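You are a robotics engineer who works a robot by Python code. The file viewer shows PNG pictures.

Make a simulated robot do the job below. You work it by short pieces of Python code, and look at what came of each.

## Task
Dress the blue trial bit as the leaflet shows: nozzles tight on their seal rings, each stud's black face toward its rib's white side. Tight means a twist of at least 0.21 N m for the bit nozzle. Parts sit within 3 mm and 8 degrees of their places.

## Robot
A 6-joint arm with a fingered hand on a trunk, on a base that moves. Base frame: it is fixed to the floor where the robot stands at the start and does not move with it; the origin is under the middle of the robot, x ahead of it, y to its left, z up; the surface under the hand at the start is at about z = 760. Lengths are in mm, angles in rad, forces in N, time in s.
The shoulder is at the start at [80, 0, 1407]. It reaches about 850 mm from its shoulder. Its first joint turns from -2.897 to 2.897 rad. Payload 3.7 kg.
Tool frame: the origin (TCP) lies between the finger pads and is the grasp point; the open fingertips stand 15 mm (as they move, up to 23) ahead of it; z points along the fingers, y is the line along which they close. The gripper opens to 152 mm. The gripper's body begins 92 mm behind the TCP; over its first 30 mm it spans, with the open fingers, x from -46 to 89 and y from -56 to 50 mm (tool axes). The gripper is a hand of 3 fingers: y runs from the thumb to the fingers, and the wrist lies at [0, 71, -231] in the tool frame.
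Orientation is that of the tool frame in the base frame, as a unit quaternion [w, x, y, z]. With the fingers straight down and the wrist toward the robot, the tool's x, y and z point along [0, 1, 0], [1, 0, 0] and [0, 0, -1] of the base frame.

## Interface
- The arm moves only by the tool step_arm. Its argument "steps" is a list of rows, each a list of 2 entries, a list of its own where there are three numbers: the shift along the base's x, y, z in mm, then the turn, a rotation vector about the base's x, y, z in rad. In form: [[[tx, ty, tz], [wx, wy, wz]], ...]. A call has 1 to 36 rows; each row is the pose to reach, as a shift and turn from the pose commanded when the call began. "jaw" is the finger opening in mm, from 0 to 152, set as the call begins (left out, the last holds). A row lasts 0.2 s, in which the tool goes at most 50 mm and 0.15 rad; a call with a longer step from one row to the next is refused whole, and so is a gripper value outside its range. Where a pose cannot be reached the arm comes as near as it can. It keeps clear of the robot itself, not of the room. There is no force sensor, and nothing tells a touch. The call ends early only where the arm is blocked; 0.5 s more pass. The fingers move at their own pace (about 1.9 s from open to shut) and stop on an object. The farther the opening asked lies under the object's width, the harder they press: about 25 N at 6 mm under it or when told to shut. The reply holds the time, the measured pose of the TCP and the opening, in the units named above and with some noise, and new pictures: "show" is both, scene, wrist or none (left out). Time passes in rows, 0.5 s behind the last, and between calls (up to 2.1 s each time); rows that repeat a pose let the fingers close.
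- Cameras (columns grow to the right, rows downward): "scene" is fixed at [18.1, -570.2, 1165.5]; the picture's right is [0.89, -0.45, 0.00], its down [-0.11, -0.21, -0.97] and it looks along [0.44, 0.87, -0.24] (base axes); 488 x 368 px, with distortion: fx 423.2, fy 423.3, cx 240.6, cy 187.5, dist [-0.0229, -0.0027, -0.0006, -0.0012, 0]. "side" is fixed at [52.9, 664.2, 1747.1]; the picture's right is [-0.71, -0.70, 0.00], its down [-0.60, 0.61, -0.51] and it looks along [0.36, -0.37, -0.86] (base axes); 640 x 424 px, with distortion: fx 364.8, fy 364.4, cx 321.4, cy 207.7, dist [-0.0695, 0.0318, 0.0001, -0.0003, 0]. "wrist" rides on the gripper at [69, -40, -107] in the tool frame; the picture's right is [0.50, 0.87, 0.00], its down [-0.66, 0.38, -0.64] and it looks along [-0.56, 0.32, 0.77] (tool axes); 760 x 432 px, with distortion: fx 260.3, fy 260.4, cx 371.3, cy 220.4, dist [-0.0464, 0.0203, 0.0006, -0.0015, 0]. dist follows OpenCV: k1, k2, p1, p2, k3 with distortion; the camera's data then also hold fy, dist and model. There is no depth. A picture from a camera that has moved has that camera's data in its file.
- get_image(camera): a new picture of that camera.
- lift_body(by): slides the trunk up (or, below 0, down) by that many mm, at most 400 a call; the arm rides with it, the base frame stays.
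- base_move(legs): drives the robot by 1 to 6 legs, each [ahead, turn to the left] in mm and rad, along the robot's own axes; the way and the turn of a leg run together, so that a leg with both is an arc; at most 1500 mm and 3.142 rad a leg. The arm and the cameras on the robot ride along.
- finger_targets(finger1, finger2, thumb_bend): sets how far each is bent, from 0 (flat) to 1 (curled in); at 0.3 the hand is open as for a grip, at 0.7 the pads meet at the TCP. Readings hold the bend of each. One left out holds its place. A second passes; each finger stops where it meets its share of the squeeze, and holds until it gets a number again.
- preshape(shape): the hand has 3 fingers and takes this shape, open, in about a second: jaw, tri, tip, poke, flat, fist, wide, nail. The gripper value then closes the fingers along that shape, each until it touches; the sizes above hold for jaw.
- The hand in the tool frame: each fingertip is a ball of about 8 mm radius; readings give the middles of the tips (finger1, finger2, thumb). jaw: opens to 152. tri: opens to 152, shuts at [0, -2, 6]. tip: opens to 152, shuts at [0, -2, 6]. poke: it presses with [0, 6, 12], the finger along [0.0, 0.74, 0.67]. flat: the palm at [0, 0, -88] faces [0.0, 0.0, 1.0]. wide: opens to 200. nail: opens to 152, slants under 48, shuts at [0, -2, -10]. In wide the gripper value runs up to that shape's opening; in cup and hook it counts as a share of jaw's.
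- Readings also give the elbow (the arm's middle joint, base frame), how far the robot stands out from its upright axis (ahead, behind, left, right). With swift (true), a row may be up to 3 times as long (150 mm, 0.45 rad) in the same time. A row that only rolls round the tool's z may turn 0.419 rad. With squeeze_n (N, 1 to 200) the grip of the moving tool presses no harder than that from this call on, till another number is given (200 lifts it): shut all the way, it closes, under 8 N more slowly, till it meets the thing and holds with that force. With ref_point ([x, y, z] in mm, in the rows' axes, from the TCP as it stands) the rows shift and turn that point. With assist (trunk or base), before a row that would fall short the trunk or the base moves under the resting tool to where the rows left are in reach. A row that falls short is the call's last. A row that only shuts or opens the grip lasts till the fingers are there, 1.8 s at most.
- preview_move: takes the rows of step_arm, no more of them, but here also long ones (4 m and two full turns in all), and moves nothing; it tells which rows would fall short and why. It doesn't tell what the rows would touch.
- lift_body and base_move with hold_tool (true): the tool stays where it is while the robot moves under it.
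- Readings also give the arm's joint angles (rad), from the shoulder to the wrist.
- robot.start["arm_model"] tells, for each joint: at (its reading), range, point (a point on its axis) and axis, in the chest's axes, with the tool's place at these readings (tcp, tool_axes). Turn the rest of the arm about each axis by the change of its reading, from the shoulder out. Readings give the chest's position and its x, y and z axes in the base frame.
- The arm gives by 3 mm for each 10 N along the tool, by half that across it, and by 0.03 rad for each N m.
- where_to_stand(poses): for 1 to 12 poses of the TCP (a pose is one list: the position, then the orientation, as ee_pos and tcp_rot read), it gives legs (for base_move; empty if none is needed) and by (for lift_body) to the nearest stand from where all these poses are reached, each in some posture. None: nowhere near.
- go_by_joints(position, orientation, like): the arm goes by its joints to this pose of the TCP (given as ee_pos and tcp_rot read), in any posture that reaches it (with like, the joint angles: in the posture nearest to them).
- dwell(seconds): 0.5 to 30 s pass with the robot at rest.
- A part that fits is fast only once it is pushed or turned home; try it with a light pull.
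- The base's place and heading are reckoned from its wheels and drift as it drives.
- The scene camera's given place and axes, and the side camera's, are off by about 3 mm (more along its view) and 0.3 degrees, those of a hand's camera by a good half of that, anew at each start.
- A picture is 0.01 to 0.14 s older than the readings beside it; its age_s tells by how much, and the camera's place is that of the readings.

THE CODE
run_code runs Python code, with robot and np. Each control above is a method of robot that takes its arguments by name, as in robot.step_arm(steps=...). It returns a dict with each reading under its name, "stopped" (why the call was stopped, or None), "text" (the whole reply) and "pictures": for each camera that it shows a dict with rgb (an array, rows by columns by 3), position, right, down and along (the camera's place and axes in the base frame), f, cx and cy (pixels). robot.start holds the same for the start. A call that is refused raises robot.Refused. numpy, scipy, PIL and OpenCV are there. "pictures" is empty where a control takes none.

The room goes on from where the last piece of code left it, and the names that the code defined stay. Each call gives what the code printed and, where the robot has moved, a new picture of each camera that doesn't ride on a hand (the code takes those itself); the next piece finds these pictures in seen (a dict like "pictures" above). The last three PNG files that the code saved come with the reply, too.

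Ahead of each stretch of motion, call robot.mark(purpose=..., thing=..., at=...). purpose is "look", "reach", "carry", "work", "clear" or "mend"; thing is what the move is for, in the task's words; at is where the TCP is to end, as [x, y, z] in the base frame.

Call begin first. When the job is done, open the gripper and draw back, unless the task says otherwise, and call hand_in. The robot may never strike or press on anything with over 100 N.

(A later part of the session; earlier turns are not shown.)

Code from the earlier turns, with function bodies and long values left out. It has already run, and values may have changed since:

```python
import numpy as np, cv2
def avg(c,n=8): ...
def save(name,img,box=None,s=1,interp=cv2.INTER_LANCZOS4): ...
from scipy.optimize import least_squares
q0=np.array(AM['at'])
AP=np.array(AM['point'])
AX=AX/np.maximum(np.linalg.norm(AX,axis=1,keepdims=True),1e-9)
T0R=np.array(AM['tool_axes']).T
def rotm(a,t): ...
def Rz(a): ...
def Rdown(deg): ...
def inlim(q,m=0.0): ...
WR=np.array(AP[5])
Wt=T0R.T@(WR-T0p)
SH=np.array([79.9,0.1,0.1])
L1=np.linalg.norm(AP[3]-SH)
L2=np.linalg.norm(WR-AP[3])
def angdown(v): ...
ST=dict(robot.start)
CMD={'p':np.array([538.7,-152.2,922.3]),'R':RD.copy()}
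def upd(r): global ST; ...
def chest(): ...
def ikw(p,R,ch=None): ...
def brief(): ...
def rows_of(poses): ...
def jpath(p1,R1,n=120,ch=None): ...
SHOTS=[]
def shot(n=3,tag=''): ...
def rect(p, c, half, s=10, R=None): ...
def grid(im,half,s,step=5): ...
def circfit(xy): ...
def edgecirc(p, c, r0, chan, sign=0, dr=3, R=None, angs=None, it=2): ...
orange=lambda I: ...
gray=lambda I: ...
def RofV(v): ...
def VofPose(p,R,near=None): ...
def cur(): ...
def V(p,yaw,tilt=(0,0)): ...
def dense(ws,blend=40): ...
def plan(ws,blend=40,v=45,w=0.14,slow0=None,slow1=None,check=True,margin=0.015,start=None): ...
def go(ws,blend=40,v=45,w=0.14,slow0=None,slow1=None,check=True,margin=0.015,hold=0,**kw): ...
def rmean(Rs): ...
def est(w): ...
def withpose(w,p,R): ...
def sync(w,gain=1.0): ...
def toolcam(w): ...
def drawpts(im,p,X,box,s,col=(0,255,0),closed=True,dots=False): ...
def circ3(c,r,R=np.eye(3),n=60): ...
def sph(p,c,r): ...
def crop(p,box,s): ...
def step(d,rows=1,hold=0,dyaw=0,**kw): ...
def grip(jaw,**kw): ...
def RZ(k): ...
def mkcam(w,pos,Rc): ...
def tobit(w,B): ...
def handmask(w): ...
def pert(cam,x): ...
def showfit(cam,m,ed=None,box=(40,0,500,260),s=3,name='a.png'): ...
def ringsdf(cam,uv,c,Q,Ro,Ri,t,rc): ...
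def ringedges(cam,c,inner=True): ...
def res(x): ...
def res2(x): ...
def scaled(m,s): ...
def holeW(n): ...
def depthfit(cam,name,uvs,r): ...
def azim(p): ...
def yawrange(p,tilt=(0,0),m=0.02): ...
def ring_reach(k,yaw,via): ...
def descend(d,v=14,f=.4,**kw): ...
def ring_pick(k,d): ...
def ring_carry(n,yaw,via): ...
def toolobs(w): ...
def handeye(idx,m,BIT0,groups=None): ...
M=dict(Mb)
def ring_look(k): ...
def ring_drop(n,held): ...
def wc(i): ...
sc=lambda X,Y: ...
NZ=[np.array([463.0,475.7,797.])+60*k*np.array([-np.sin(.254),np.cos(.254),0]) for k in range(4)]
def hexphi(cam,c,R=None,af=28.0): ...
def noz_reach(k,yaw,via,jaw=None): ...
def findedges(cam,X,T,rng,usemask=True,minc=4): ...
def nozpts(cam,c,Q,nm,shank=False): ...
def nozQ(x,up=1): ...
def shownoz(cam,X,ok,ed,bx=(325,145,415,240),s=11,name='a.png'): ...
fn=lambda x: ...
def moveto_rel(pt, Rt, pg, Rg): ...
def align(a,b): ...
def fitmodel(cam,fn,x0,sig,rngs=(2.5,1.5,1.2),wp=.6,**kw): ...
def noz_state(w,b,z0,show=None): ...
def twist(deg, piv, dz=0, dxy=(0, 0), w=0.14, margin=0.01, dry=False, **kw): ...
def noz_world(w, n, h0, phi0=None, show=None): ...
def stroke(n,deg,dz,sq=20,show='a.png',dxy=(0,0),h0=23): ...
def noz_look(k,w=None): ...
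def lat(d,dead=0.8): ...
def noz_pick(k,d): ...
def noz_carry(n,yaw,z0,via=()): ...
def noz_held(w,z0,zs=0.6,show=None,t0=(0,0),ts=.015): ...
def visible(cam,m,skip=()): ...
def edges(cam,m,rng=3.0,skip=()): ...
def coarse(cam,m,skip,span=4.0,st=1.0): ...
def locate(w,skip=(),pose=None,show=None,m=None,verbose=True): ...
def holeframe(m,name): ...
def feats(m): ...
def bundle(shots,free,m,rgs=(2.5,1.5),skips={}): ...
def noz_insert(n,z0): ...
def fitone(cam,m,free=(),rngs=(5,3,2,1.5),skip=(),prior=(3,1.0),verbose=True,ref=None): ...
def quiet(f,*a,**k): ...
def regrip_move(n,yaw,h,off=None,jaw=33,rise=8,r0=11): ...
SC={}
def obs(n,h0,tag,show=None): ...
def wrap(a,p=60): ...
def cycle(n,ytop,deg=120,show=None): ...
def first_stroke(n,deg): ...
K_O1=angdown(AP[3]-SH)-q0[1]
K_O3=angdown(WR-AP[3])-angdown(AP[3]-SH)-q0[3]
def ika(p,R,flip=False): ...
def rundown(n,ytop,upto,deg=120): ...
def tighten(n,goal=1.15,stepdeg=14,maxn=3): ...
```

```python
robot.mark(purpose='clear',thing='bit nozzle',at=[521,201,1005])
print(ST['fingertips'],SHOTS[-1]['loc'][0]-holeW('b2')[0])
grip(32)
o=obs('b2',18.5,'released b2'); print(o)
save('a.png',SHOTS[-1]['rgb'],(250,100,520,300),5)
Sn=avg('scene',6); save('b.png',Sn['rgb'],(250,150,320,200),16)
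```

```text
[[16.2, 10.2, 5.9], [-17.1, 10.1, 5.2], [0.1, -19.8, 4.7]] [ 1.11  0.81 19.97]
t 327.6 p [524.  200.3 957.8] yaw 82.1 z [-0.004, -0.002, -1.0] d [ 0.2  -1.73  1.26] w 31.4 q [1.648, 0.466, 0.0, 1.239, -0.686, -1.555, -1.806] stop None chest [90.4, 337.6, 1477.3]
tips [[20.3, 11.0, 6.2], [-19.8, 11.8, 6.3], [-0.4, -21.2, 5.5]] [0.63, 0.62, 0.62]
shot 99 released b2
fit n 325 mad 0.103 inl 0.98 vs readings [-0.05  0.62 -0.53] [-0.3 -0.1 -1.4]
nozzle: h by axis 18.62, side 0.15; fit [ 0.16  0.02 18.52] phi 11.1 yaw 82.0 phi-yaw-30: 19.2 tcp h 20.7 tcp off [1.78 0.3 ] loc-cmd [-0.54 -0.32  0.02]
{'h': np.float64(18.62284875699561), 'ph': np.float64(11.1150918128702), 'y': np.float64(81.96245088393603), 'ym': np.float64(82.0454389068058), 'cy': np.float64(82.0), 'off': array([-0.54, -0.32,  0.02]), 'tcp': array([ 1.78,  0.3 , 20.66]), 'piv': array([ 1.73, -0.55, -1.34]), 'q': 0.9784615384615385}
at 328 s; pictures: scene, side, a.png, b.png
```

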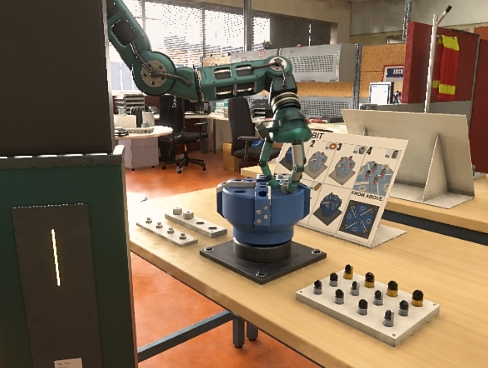

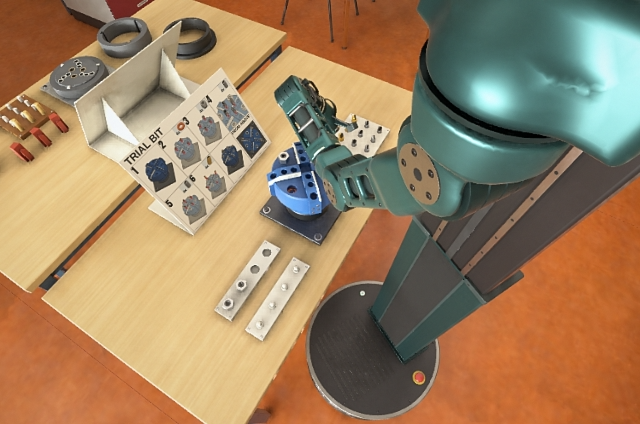

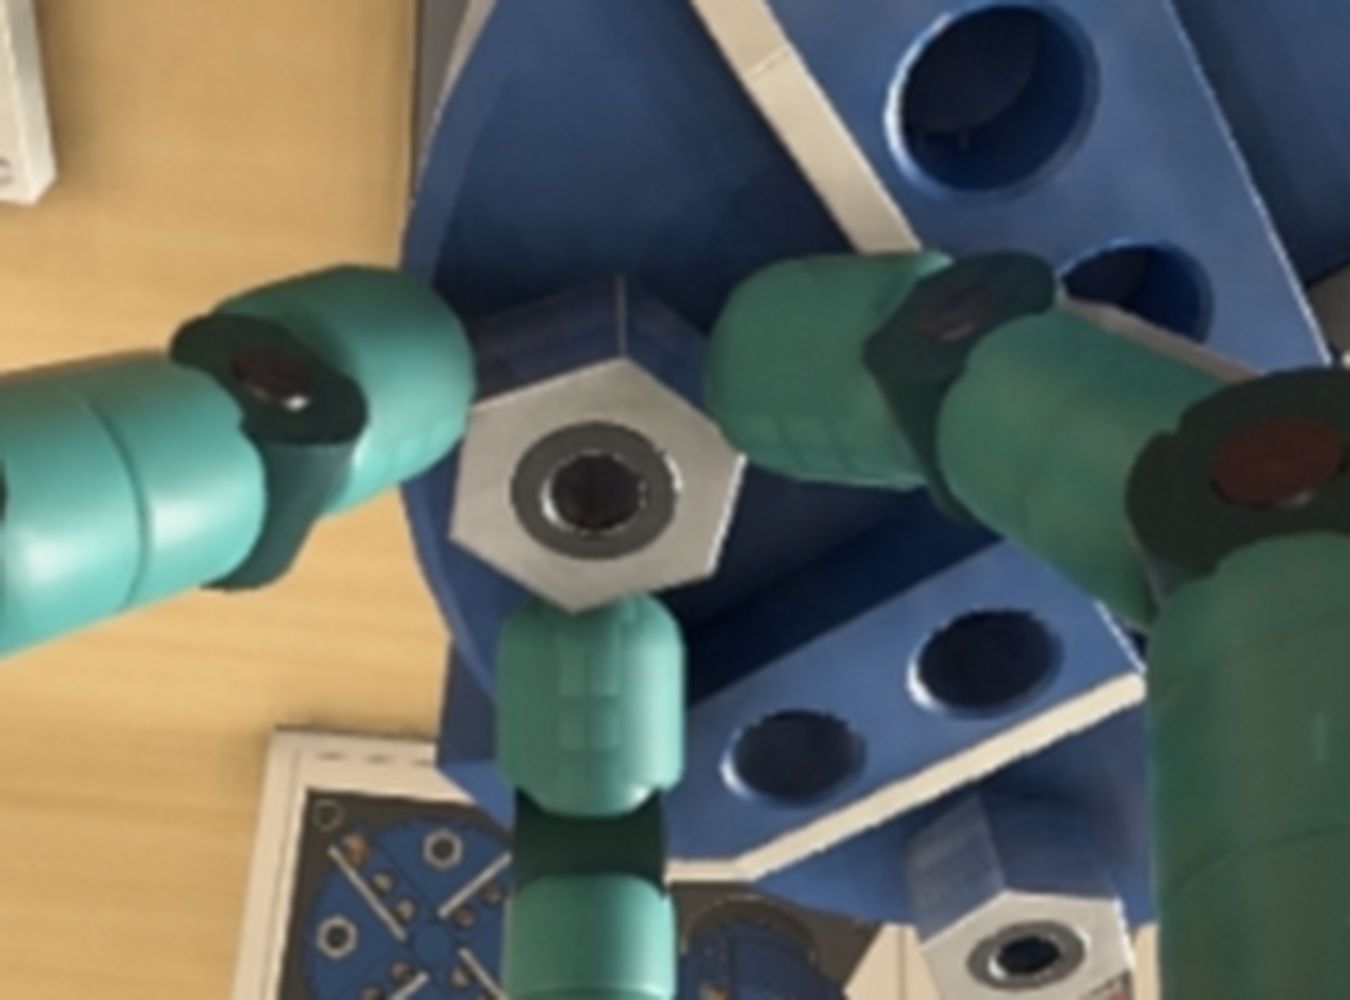

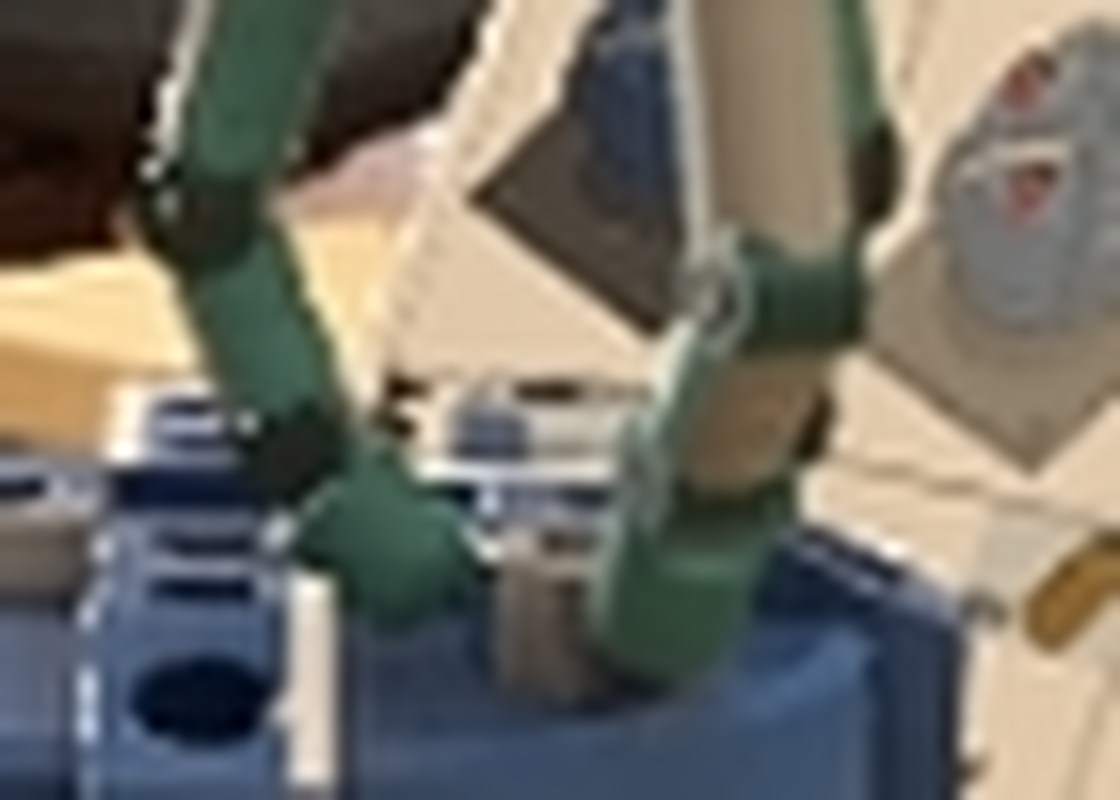

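```python
def basepose():
    c,Mx=chest(); return np.array([c[0],c[1],np.arctan2(Mx[1,0],Mx[0,0])])
def after(bp,legs):
    x,y,th=bp
    for d,t in legs:
        if abs(t)<1e-6: x+=d*np.cos(th); y+=d*np.sin(th)
        else: r=d/t; x+=r*(np.sin(th+t)-np.sin(th)); y+=-r*(np.cos(th+t)-np.cos(th)); th+=t
    return np.array([x,y,th])
def chof(bp,z=1477.): return np.array([bp[0],bp[1],z]),Rz(bp[2])
bp=np.array([90.2,338.8,1.316]); b0=holeW('b0')[0]; b1=holeW('b1')[0]
def f(x):
    e=after(bp,[[0,x[0]],[x[1],0]]); s=e[:2]+80*np.array([np.cos(e[2]),np.sin(e[2])]); return [np.linalg.norm(s-b0[:2])-466,np.linalg.norm(s-b1[:2])-466]
x=least_squares(f,[.38,117]).x; legs=[[0,float(x[0])],[float(x[1]),0]]; e=after(bp,legs); print(legs,e)
tgtw=np.array([NZ[2][0],NZ[2][1],1000.]); c1,M1_=chof(e); c0,M0_=chof(bp)
pre=c0+M0_@(M1_.T@(tgtw-c1)); print(pre,120.5-np.degrees(x[0]),ikw(tgtw,Rdown(120.5),(c1,M1_)))
for bb in (b0,b1):
    print([[y for y in range(-20,170,2) if (lambda q:q is not None and inlim(q,.005))(ikw(bb+[0,0,hh],Rdown(y),(c1,M1_)))][::1][i] for hh in (21,24,32) for i in (0,-1)])
def drive(legs):
    c0,M0=chest(); bp0=basepose(); c0,M0=chof(bp0,c0[2]); rp=M0.T@(CMD['p']-c0); rR=M0.T@CMD['R']
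    r=upd(robot.base_move(legs=legs)); print(r['stopped'],r['robot x, y, heading'],r['chest position'],r['chest axes'])
    c1,M1=chest(); c1=c1-M1[:,2]*[1400,1400,0]; th=np.arctan2(M1[1,0],M1[0,0]); M1=Rz(th)
    ST['chest position']=list(c1); ST['chest axes']=M1.T.tolist()
    CMD['p']=c1+M1@rp; CMD['p'][2]=c0[2]+rp[2]; CMD['R']=M1@rR; CMD['yaw']+=np.degrees(sum(l[1] for l in legs)); brief()
robot.mark(purpose='reach',thing='bit nozzle',at=[float(v) for v in NZ[2]])
c=cur(); go([V([c[0],c[1],1000],c[3]),V(pre,120.5-np.degrees(x[0]))],blend=30,slow0=(8,10))
drive(legs)
```

```text
[[0, 0.399230960854639], [117.18443554318596, 0]] [ 73.33 454.76   1.72]
[ 474.73  325.36 1000.  ] 97.62575089207661 [ 1.37  0.21  0.    1.81 -0.7  -1.79 -2.  ]
[-6, 168, -12, 168, 28, 168]
[-18, 168, -20, 168, 16, 168]
t 329.6 p [ 474.3  325.2 1001.8] yaw 97.5 z [-0.002, -0.002, -1.0] d [-0.43 -0.16  1.8 ] w 32.3 q [1.375, 0.204, 0.0, 1.815, -0.705, -1.794, -2.005] stop None chest [90.5, 337.5, 1477.2]
None [71.4, 454.5, 1.713] [74.2, 449.3, 1477.2] [[-0.1437, 0.9896, 0.0037], [-0.9896, -0.1437, 0.0001], [0.0006, -0.0037, 1.0]]
t 332.1 p [ 433.5  587.8 1000.8] yaw 120.5 z [-0.001, 0.002, -1.0] d [ 1.42 -4.78  0.8 ] w 32.3 q [1.375, 0.206, 0.0, 1.812, -0.705, -1.794, -2.005] stop None chest [np.float64(73.33853268693117), np.float64(454.44307734009), np.float64(1477.2)]
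at 332 s; pictures: scene, side
```

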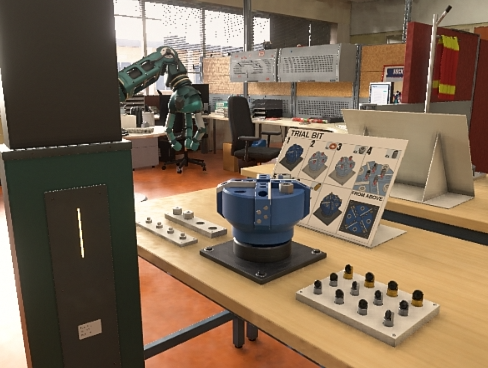

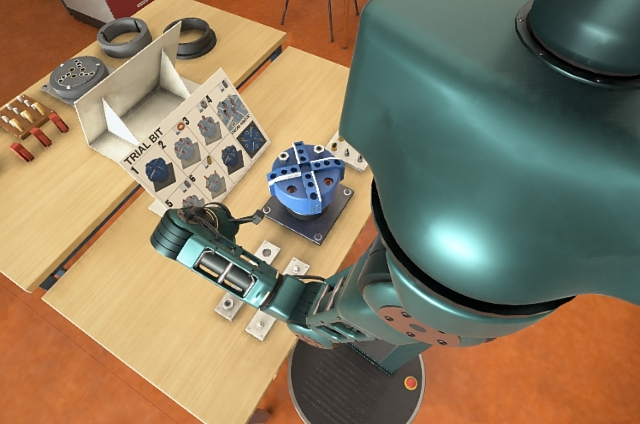

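```python
go([V(NZ[2]+[0,0,28],120.5)],jaw=41)
w=shot(2,'noz2'); ww=withpose(w,*est(w))
c,r_,e_=edgecirc(ww,NZ[2],8.55,gray,1,dr=6,it=4); print(c,r_,e_,c-NZ[2])
save('a.png',w['rgb'],(270,100,470,270),5); print(ST['chest axes'])
```

```text
t 334.0 p [435.3 590.1 826.4] yaw 120.5 z [0.0, 0.0, -1.0] d [ 2.45 -1.75  0.2 ] w 41.7 q [1.379, 0.227, 0.0, 1.108, -0.723, -1.269, -1.564] stop None chest [73.7, 454.5, 1476.5]
shot 100 noz2
[433.31 591.93 798.2 ] 8.495280027264247 0.054617863989737 [0.46 0.08 0.  ]
[[-0.144, 0.9896, 0.0003], [-0.9896, -0.144, 0.0001], [0.0001, -0.0003, 1.0]]
at 334 s; pictures: scene, side, a.png
```

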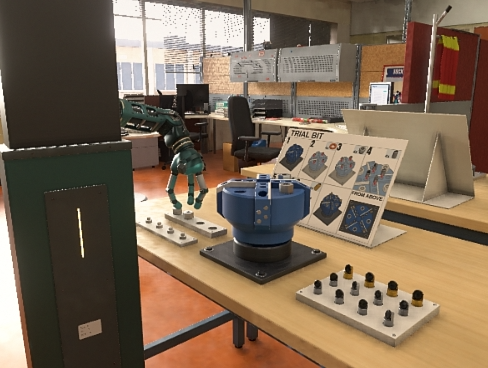

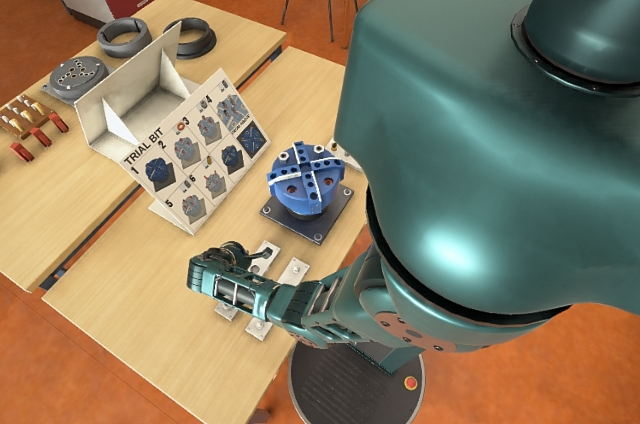

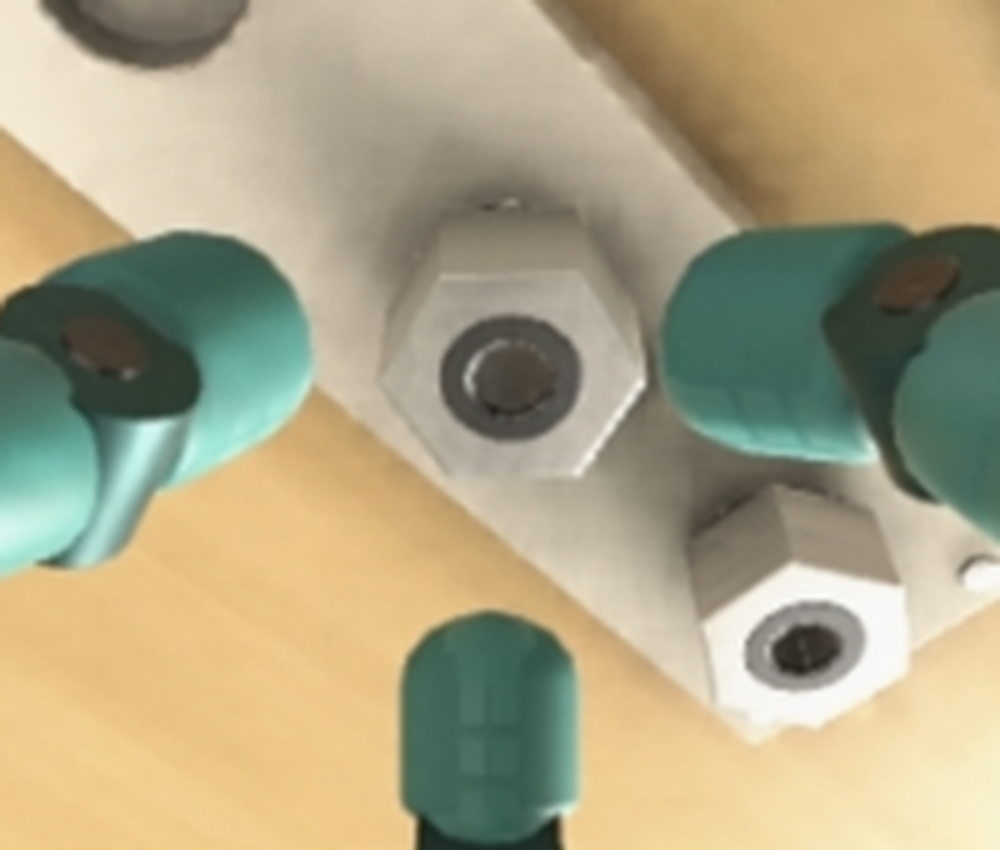

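```python
CMD['p']=CMD['p']+[1.5,-1.0,0]
w,d=noz_look(2,SHOTS[-1]); z0=noz_pick(2,d)
b=holeW('b1')[0]; print(azim(b),[yawrange(b+[0,0,hh],m=.005) for hh in (21,24,32)])
e,hx=noz_carry('b1',131,z0); print(ST['fingertips'])
w=SHOTS[-1]; showfit(w['cb'],M,w['ed'],box=(0,0,760,330),s=2,name='b.png');
```

```text
nozzle [433.31 591.92 798.2 ] 8.5 0.06 phi (np.float64(31.5), 1.34) d [ -1.58   0.58 -27.84]
t 335.4 p [433.6 590.8 798.5] yaw 120.4 z [-0.001, -0.002, -1.0] d [ 0.04 -0.34  0.14] w 41.7 q [1.377, 0.265, 0.0, 0.937, -0.756, -1.171, -1.47] stop None chest [73.7, 454.9, 1476.5]
shot 101 noz2
nozzle [433.05 592.11 798.2 ] 8.44 0.05 phi (np.float64(31.5), 1.44) d [-0.08  0.11 -0.51]
t 337.7 p [433.5 588.8 798.9] yaw 120.4 z [-0.002, -0.001, -1.0] d [-0.06 -2.34  0.54] w 23.7 q [1.381, 0.265, 0.0, 0.939, -0.754, -1.169, -1.473] stop None chest [74.6, 454.8, 1476.1]
tips [[16.2, 8.6, 6.3], [-18.7, 10.6, 6.9], [0.7, -18.0, 5.1]] [0.65, 0.63, 0.64]
(np.float64(-37.0845282836327), np.float64(465.01888349226016)) [[[-180, -50], [-24, 136], [150, 310], [336, 360]], [[-180, -80], [-58, -16], [6, 136], [150, 280], [302, 344]], [[-180, -92], [18, 136], [150, 268]]]
!! clock: 341.0
ee_pos: [433.2, 273.1, 1012.4]
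tcp_rot: [0.0, -0.342, 0.94, 0.0]
grip_width: 23.6
shape: jaw
bend: [0.65, 0.63, 0.64]
fingertips: [[16.2, 8.6, 6.3], [-18.7, 10.6, 6.9], [0.4, -16.8, 5.0]]
joint angles: [2.283, 0.302, 0.0, 1.717, -0.197, -1.347, -2.861]
elbow: [175.2, 462.5, 1159.0]
out of reach, approached as far as the arm can: row 14 (row 14: the arm would meet the robot's body; short by 11.0 mm and 0.0 rad)
joints allow a turn about the tool's z of: [1.396, 0.0]
trunk travel left (down, up): [-837.0, 3.0]
robot x, y, heading: [71.4, 454.6, 1.713]
stands out: [268.0, 330.0, 304.0, 381.0]
chest position: [74.4, 455.3, 1476.1]
chest axes: [[-0.144, 0.9896, -0.0006], [-0.9896, -0.144, 0.0002], [0.0001, 0.0006, 1.0]]
Traceback (most recent call last):
  File "code76", line 5, in <module>
    e,hx=noz_carry('b1',131,z0); print(ST['fingertips'])
         ~~~~~~~~~^^^^^^^^^^^^^
  File "code62", line 14, in noz_carry
    c=cur(); go([V([c[0],c[1],1012],c[3])]+list(via)+[V([b[0],b[1],1012],yaw),V(b+[0,0,44],yaw)],blend=[70]+[40]*len(via)+[22],slow0=(14,10))
             ~~^^^^^^^^^^^^^^^^^^^^^^^^^^^^^^^^^^^^^^^^^^^^^^^^^^^^^^^^^^^^^^^^^^^^^^^^^^^^^^^^^^^^^^^^^^^^^^^^^^^^^^^^^^^^^^^^^^^^^^^^^^^^^^
  File "code12", line 40, in go
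    r=run(poses+[poses[-1]]*hold,**kw); CMD['yaw']=end[3]; brief(); return r
  File "code8", line 53, in run
    print('!!',r['text']); CMD['p'],CMD['R']=meas(); raise RuntimeError('stopped')
                                                     ^^^^^^^^^^^^^^^^^^^^^^^^^^^^^
RuntimeError: stopped
at 341 s; pictures: scene, side
```

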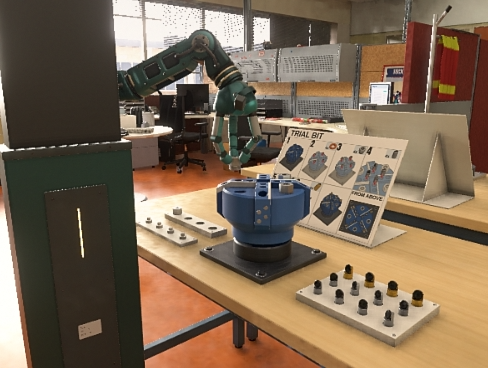

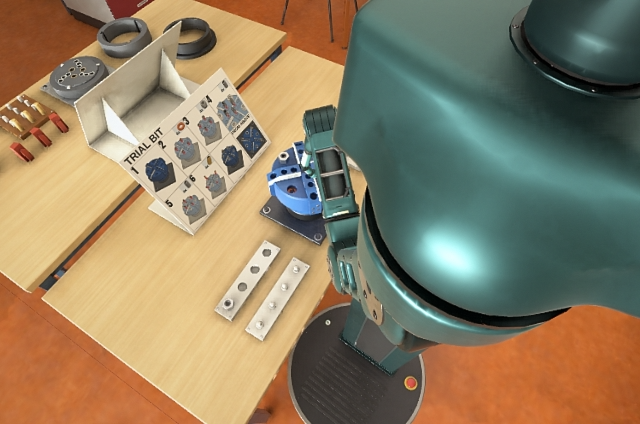

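```python
sync(shot(1,'stopped'),0.5); CMD['yaw']=130.
bp=basepose(); print(bp)
def prev(poses):
    r=robot.preview_move(steps=rows_of(poses)); return r['text'].split('\n')[0]
def future(legs,poses):
    c1,M1=chof(after(basepose(),legs),chest()[0][2]); c0,M0=chof(basepose(),chest()[0][2])
    return [(c0+M0@(M1.T@(p-c1)),M0@M1.T@R) for p,R in poses]
for legs in ([[0,-.14],[17,0]],[[0,-.21],[26,0]],[[0,-.28],[38,0]]):
    e=after(bp,legs); s_=e[:2]+80*np.array([np.cos(e[2]),np.sin(e[2])]); print(legs,e)
    for n in ('b1','b0'):
        bb=holeW(n)[0]; dd=bb[:2]-s_; az=np.degrees(np.arctan2(dd[1],dd[0])); y0=az+169
        ps=[(bb+[0,0,76],Rdown(y0)),(bb+[0,0,24],Rdown(y0))]+[(bb+[0,0,23],Rdown(y0-k)) for k in range(20,121,20)]
        fp=future(legs,ps); print(' ',n,round(np.hypot(*dd)),round(y0),[round(ikw(*z)[0],2) for z in fp],prev(fp))
```

```text
shot 102 stopped
[ 74.4  455.3    1.72]
[[0, -0.14], [17, 0]] [ 74.32 472.3    1.58]
  b1 468 129 [np.float64(2.23), np.float64(2.23), np.float64(2.18), np.float64(2.14), np.float64(2.12), np.float64(2.12), np.float64(2.13), np.float64(2.16)] every row is in reach
  b0 463 142 [np.float64(2.01), np.float64(2.01), np.float64(1.96), np.float64(1.92), np.float64(1.9), np.float64(1.9), np.float64(1.91), np.float64(1.94)] every row is in reach
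[[0, -0.21], [26, 0]] [ 76.1  481.24   1.51]
  b1 468 128 [np.float64(2.19), np.float64(2.19), np.float64(2.13), np.float64(2.09), np.float64(2.07), np.float64(2.07), np.float64(2.09), np.float64(2.12)] every row is in reach
  b0 461 140 [np.float64(1.97), np.float64(1.97), np.float64(1.91), np.float64(1.87), np.float64(1.85), np.float64(1.85), np.float64(1.87), np.float64(1.9)] every row is in reach
[[0, -0.28], [38, 0]] [ 79.53 492.95   1.44]
  b1 469 126 [np.float64(2.15), np.float64(2.15), np.float64(2.09), np.float64(2.05), np.float64(2.03), np.float64(2.03), np.float64(2.05), np.float64(2.08)] every row is in reach
  b0 458 139 [np.float64(1.93), np.float64(1.93), np.float64(1.87), np.float64(1.83), np.float64(1.81), np.float64(1.81), np.float64(1.83), np.float64(1.86)] every row is in reach
at 341 s; pictures: scene, side
```

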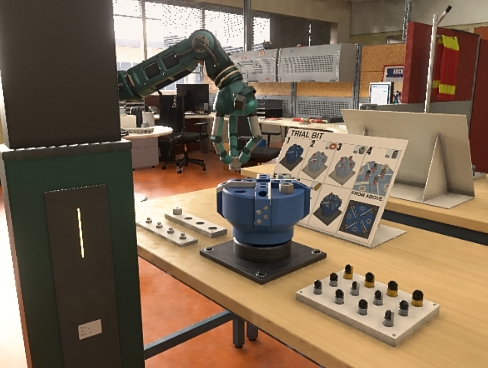

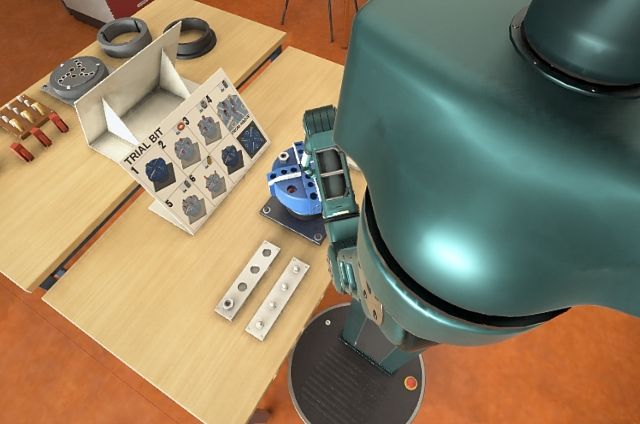

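```python
robot.mark(purpose='mend',thing='bit nozzle',at=[434,253,980])
drive([[19,-0.15]])
b=holeW('b1')[0]; az,rr=azim(b); print(az,rr,[yawrange(b+[0,0,hh],m=.005) for hh in (21,24,32)])
robot.mark(purpose='carry',thing='bit nozzle',at=[float(x) for x in b+[0,0,24]])
go([V([b[0],b[1],1005],127),V(b+[0,0,44],127)],blend=20)
w=shot(3,'noz over b1'); locate(w,show='b.png'); e,hx=noz_state(w,b,z0,'a.png'); print(azim(b),w['loc'][0]-CMD['p'])
```

```text
None [70.1, 473.7, 1.571] [71.7, 473.0, 1476.0] [[0.0019, 1.0, 0.0002], [-1.0, 0.0019, 0.0002], [0.0002, -0.0002, 1.0]]
t 342.7 p [ 402.   240.5 1010.9] yaw 121.7 z [0.0, 0.0, -1.0] d [ 2.02 -0.5  -1.35] w 23.6 q [2.281, 0.3, 0.0, 1.719, -0.199, -1.347, -2.859] stop None chest [np.float64(71.42026651586178), np.float64(473.28026548266524), np.float64(1476.0)]
-39.58679973164507 470.3541070044337 [[[-180, -68], [-12, 132], [148, 292], [348, 360]], [[-180, -64], [-14, 132], [148, 296], [346, 360]], [[-180, -86], [-60, -50], [-28, -18], [6, 132], [148, 274], [300, 310], [332, 342]]]
t 344.0 p [435.  253.9 979.3] yaw 126.8 z [-0.002, -0.001, -1.0] d [ 1.04  0.45 -0.6 ] w 23.7 q [2.217, 0.326, 0.0, 1.552, -0.192, -1.208, -2.855] stop None chest [71.4, 473.1, 1476.0]
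shot 103 noz over b1
fit n 274 mad 0.143 inl 0.87 vs readings [-1.34  0.29 -0.33] [ 0.9 -1.2 -0.1]
held [-0.65  0.51  0.88 -0.03] [0.004, 0.009] mad 0.17 98
axis [0.006, 0.007, 1.0] top [ 0.03  2.32 42.06] tip [-0.13  2.11 13.06]
(np.float64(-39.569536777468386), np.float64(470.24253816230186)) [-0.18  1.52 -1.06]
at 344 s; pictures: scene, side, b.png, a.png
```

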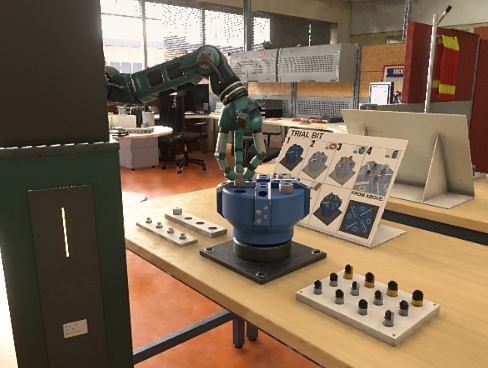

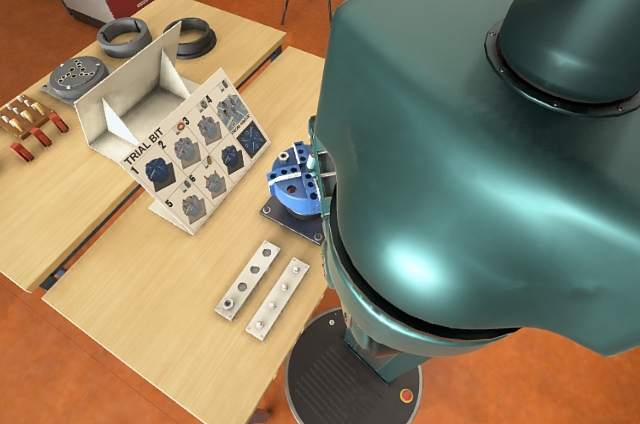

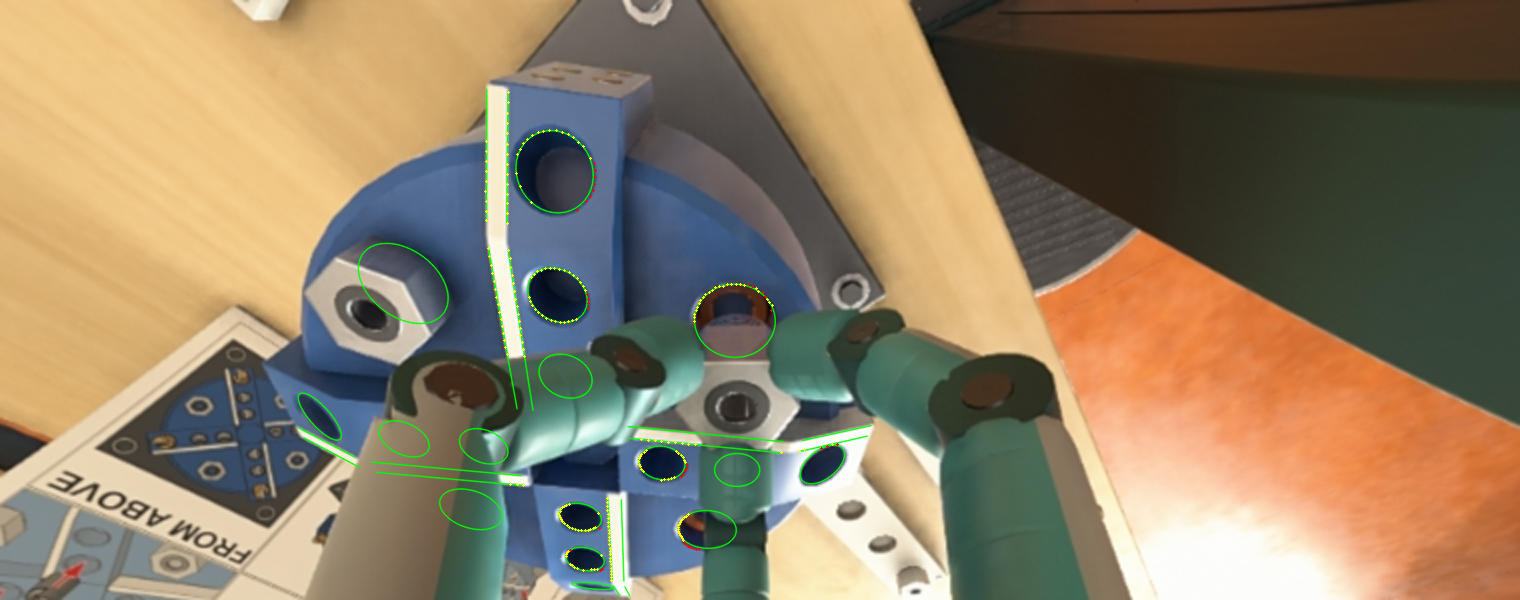

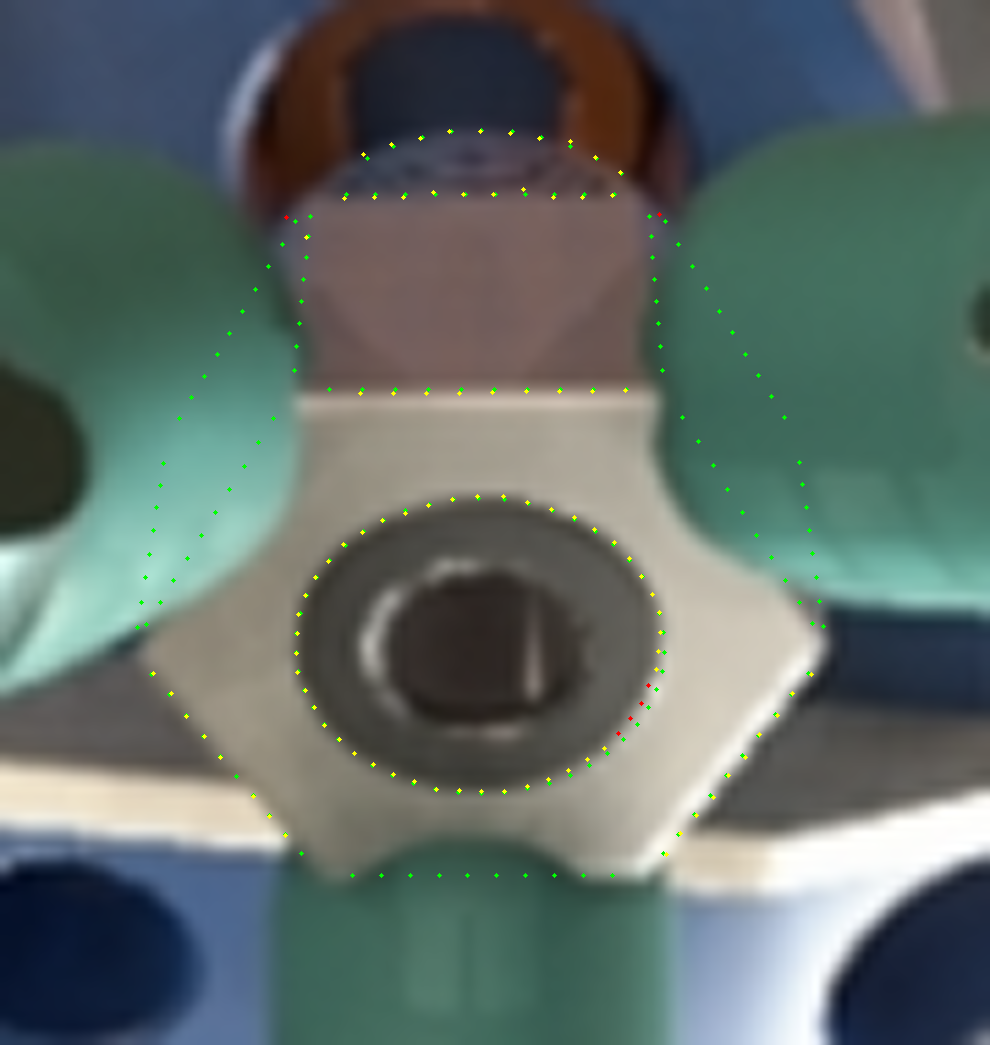

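```python
h,ph=noz_insert('b1',z0)
assert 23.8<h<25.3
first_stroke('b1',120)
```

```text
held [-0.65  0.51  0.88 -0.03] [0.004, 0.009] mad 0.17 98
axis [0.006, 0.007, 1.0] top [ 0.03  2.32 42.06] tip [-0.13  2.11 13.06]
t 345.1 p [435.3 252.6 969.5] yaw 126.8 z [-0.002, -0.001, -1.0] d [1.26 0.46 0.16] w 24.1 q [2.218, 0.323, 0.0, 1.515, -0.194, -1.169, -2.85] stop None chest [71.6, 473.2, 1476.0]
shot 104 noz mouth b1
fit n 244 mad 0.117 inl 0.93 vs readings [-1.6   0.11 -0.1 ] [ 0.5 -0.5 -0.9]
held [-0.75  0.67  0.94  0.99] [0.012, 0.008] mad 0.10 95
axis [0.001, 0.013, 1.0] top [ 0.32  1.25 31.66] tip [0.29 0.87 2.66]
t 346.4 p [435.9 250.5 962.1] yaw 126.8 z [-0.002, -0.001, -1.0] d [ 2.01 -1.21  1.42] w 24.2 q [2.22, 0.323, 0.0, 1.487, -0.195, -1.141, -2.845] stop None chest [72.2, 473.0, 1476.5]
shot 105 noz in b1
fit n 207 mad 0.130 inl 0.92 vs readings [-1.57  0.38 -0.72] [ 1.  -1.4 -0.5]
nozzle: h by axis 24.38, side 0.27; fit [ 0.22  0.   24.41] phi 37.0 yaw 126.7 phi-yaw-30: 0.3 tcp h 25.2 tcp off [-0.02 -0.8 ] loc-cmd [0.04 0.94 0.4 ]
[[15.9, 9.2, 4.9], [-18.7, 10.6, 6.9], [0.4, -16.8, 5.0]]
t 350.2 p [435.  255.5 961.2] yaw 7.0 z [-0.001, -0.001, -1.0] d [1.74 2.02 0.82] w 24.3 q [2.161, 0.78, 0.0, 0.667, -0.473, -1.969, -0.782] stop None chest [70.1, 473.3, 1477.1]
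shot 106 stroke b1
fit n 255 mad 0.115 inl 0.93 vs readings [-1.   -2.04 -0.34] [-0.8 -0.2 -0.5]
nozzle: h by axis 24.33, side 0.01; fit [ 0.09 -0.07 24.09] phi 38.1 yaw 7.0 phi-yaw-30: 1.2 tcp h 25.1 tcp off [-0.52  0.48] loc-cmd [0.18 0.44 0.63]
at 350 s; pictures: scene, side, b.png, a.png
```

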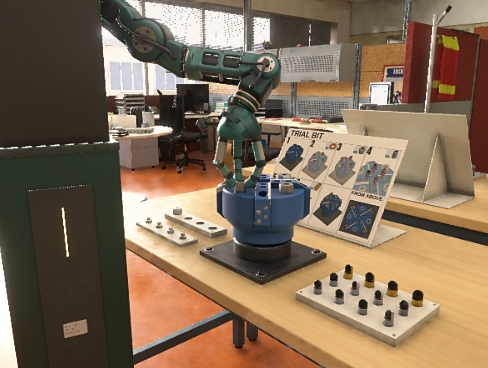

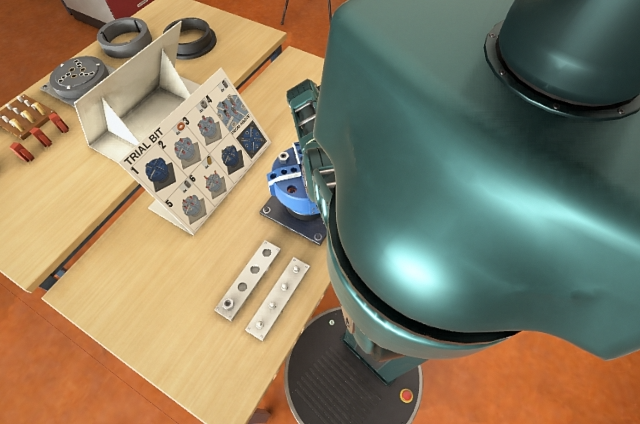

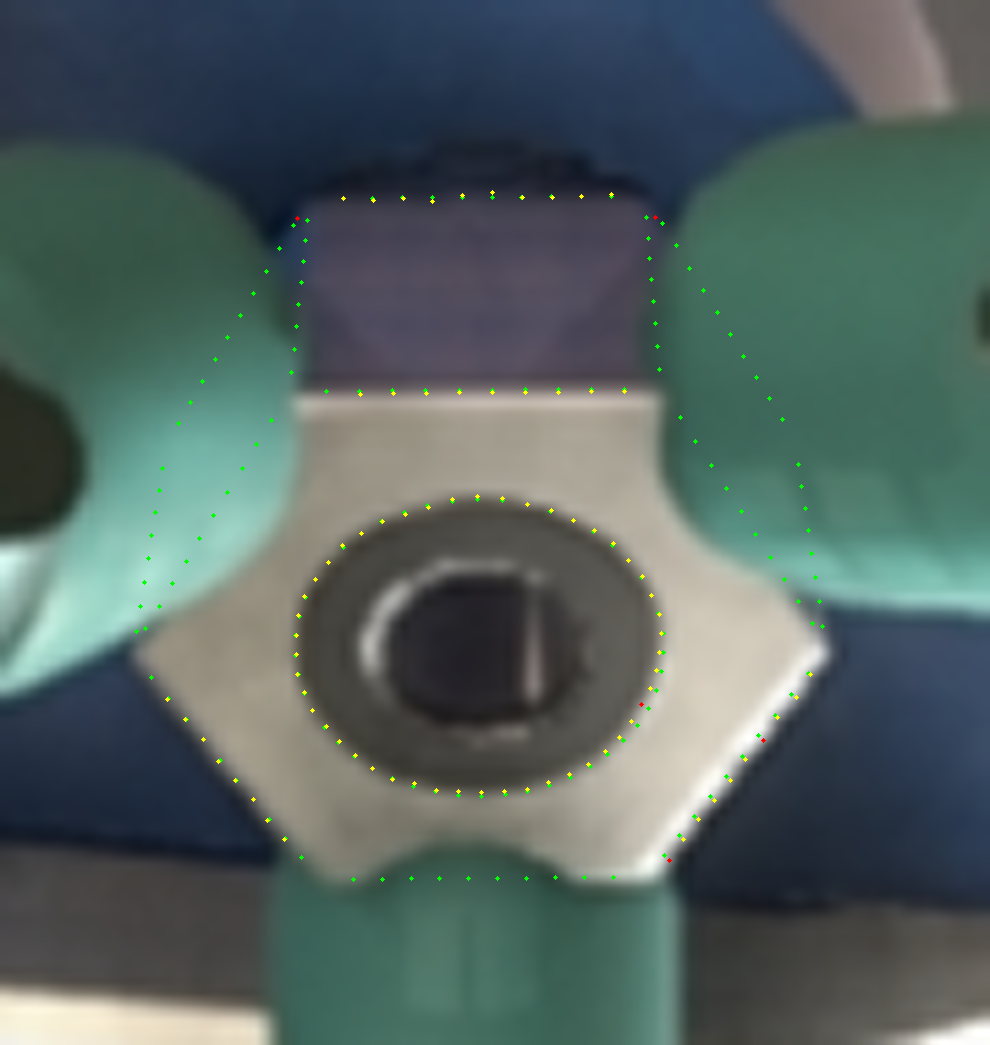

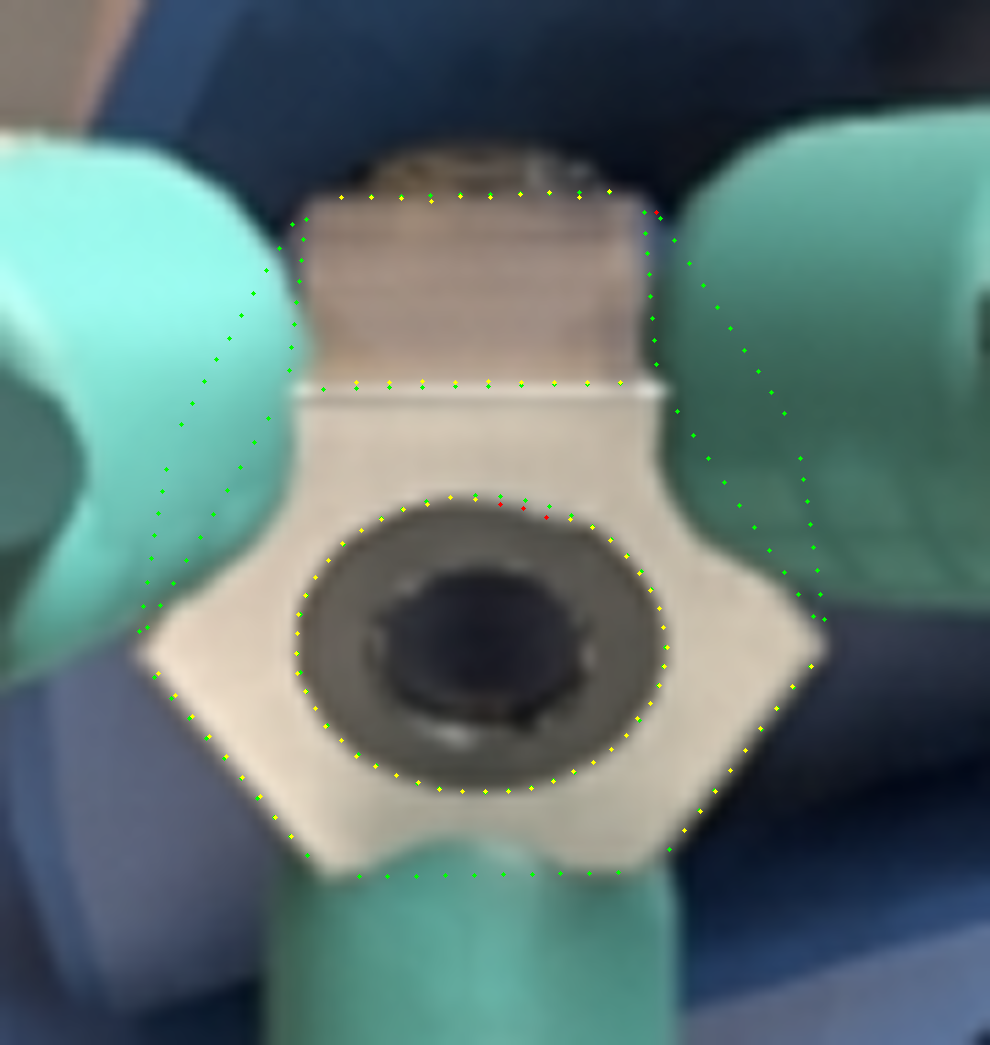

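```python
rundown('b1',130.5,1330)
```

```text
turn 239  h 23.89 -> 23.82  phase -0.6 lag 0.9 wind 0.05  tcp [ 0.4   0.47 22.33] [ 0.27 -1.02 21.95] q 0.92 0.91
turn 359  h 23.45 -> 23.28  phase -0.6 lag 0.9 wind 0.12  tcp [ 1.18  0.55 25.57] [-0.02 -1.19 24.42] q 0.96 0.92
turn 480  h 22.91 -> 22.72  phase -0.5 lag 1.3 wind -0.19  tcp [-0.05  0.91 22.37] [ 1.29 -0.86 21.71] q 0.96 0.92
turn 600  h 22.37 -> 22.25  phase -0.8 lag 1.4 wind -0.04  tcp [-0.44 -0.66 22.09] [ 0.98  0.8  21.54] q 0.97 0.93
turn 719  h 21.79 -> 21.68  phase -0.9 lag 1.3 wind 0.18  tcp [-1.08  0.59 21.61] [ 1.42  0.69 20.96] q 0.96 0.95
turn 839  h 21.44 -> 21.27  phase 0.4 lag 1.0 wind 0.24  tcp [ 0.79  0.82 20.62] [ 0.26 -1.47 20.4 ] q 0.98 0.91
turn 959  h 20.87 -> 20.74  phase 1.0 lag -0.7 wind -0.11  tcp [-0.24 -0.69 21.68] [-0.08  0.37 21.19] q 0.95 0.94
turn 1079  h 20.31 -> 20.18  phase 0.7 lag 0.5 wind 0.04  tcp [ 0.31 -0.9  20.95] [-0.75  0.05 20.73] q 0.97 0.95
turn 1199  h 19.93 -> 19.76  phase 0.9 lag 0.4 wind -0.17  tcp [ 0.91  0.23 21.83] [ 0.1  -0.83 21.23] q 0.98 0.92
turn 1319  h 19.44 -> 19.29  phase 1.3 lag 2.3 wind 0.19  tcp [ 0.07  0.46 21.79] [ 0.45 -0.79 21.28] q 0.96 0.92
h0 [24.39 24.45 24.41 24.37 24.29 24.44 24.37 24.31 24.43 24.44]
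at 448 s; pictures: scene, side, a.png
```

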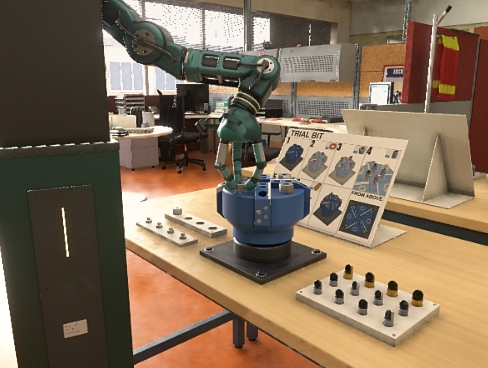

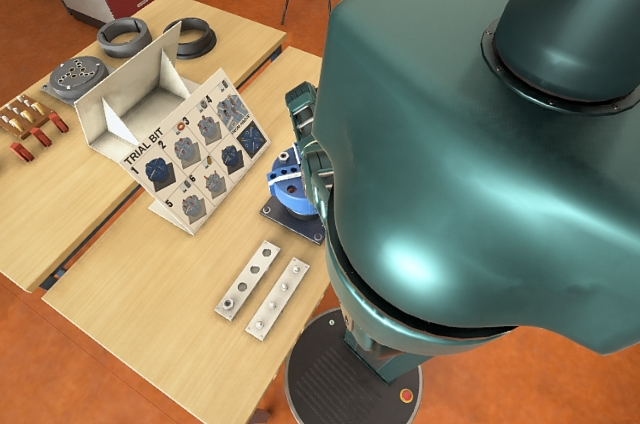

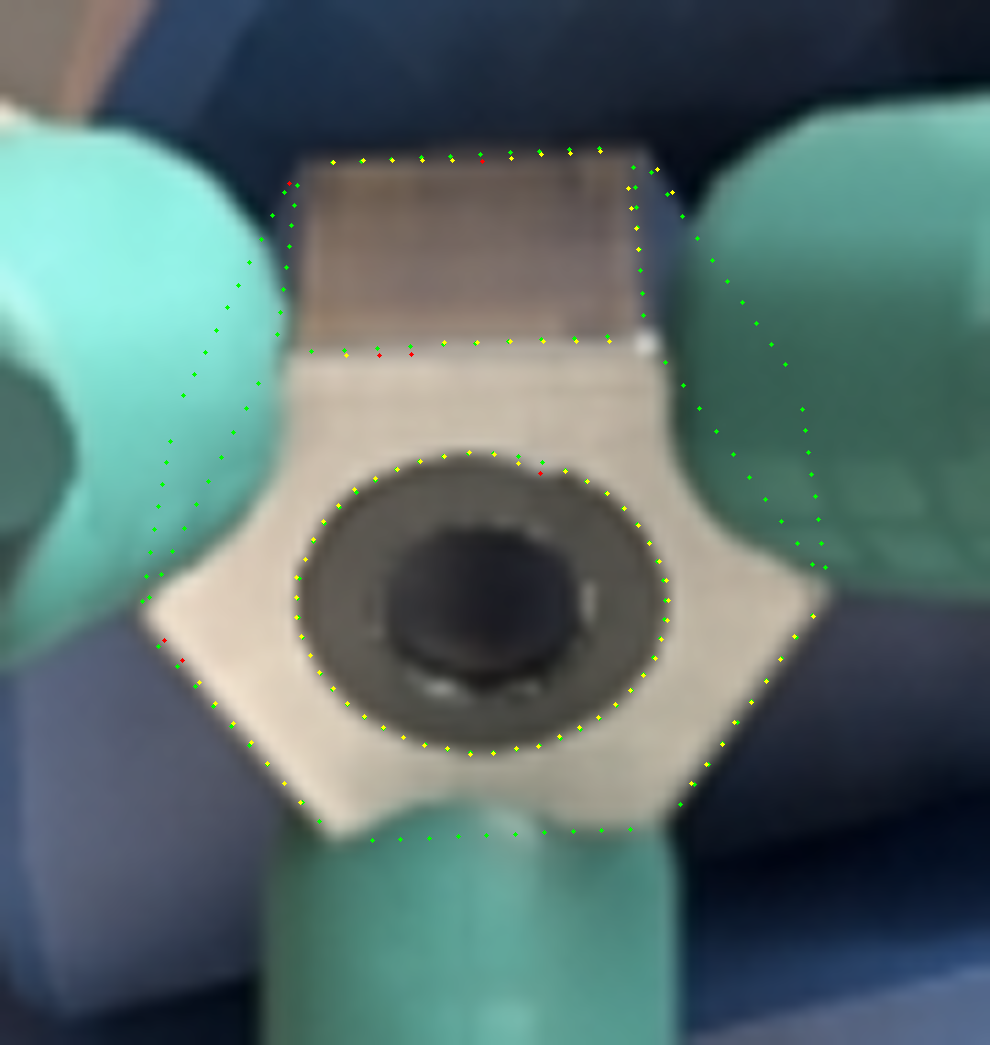

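```python
def last_cycle(n,ytop,want=150):
    S=SC[n]; hexp=S['h0']-S['turn']/240; off=np.mean(S['off0'][-3:],0)
    quiet(regrip_move,n,ytop,20.6,off); a=quiet(obs,n,hexp,'regrip '+n)
    quiet(grip,0,squeeze_n=20)
    dxy=-(np.mean(S['off1'][-3:],0)-np.mean(S['off0'][-3:],0))[:2]
    for deg in range(want,110,-2):
        try: twist(deg,a['piv'],dxy=dxy,dry=True,w=.147,margin=.012); break
        except AssertionError: pass
    quiet(twist,deg,a['piv'],dxy=dxy,w=.147,margin=.003); b_=quiet(obs,n,18.5,'stroke '+n,'a.png')
    lag=wrap((b_['ph']-b_['y'])-(a['ph']-a['y'])); wind=wrap(b_['ym']-b_['cy'],360)
    S['turn']+=deg-wind-lag; S['ph']=b_['ph']; S['last']=(a,b_)
    print('deg',deg,'turn %d h %.2f -> %.2f lag %.1f wind %.2f (start %.2f)'%(S['turn'],a['h'],b_['h'],lag,wind,wrap(a['ym']-a['cy'],360)),b_['tcp'],ST['joint angles'])
last_cycle('b1',131)
```

```text
deg 146 turn 1454 h 18.96 -> 18.87 lag 9.7 wind 1.21 (start 0.02) [ 0.88  0.22 19.75] [2.197, 0.951, 0.0, 0.281, -0.26, -1.883, -0.384]
at 458 s; pictures: scene, side, a.png
```

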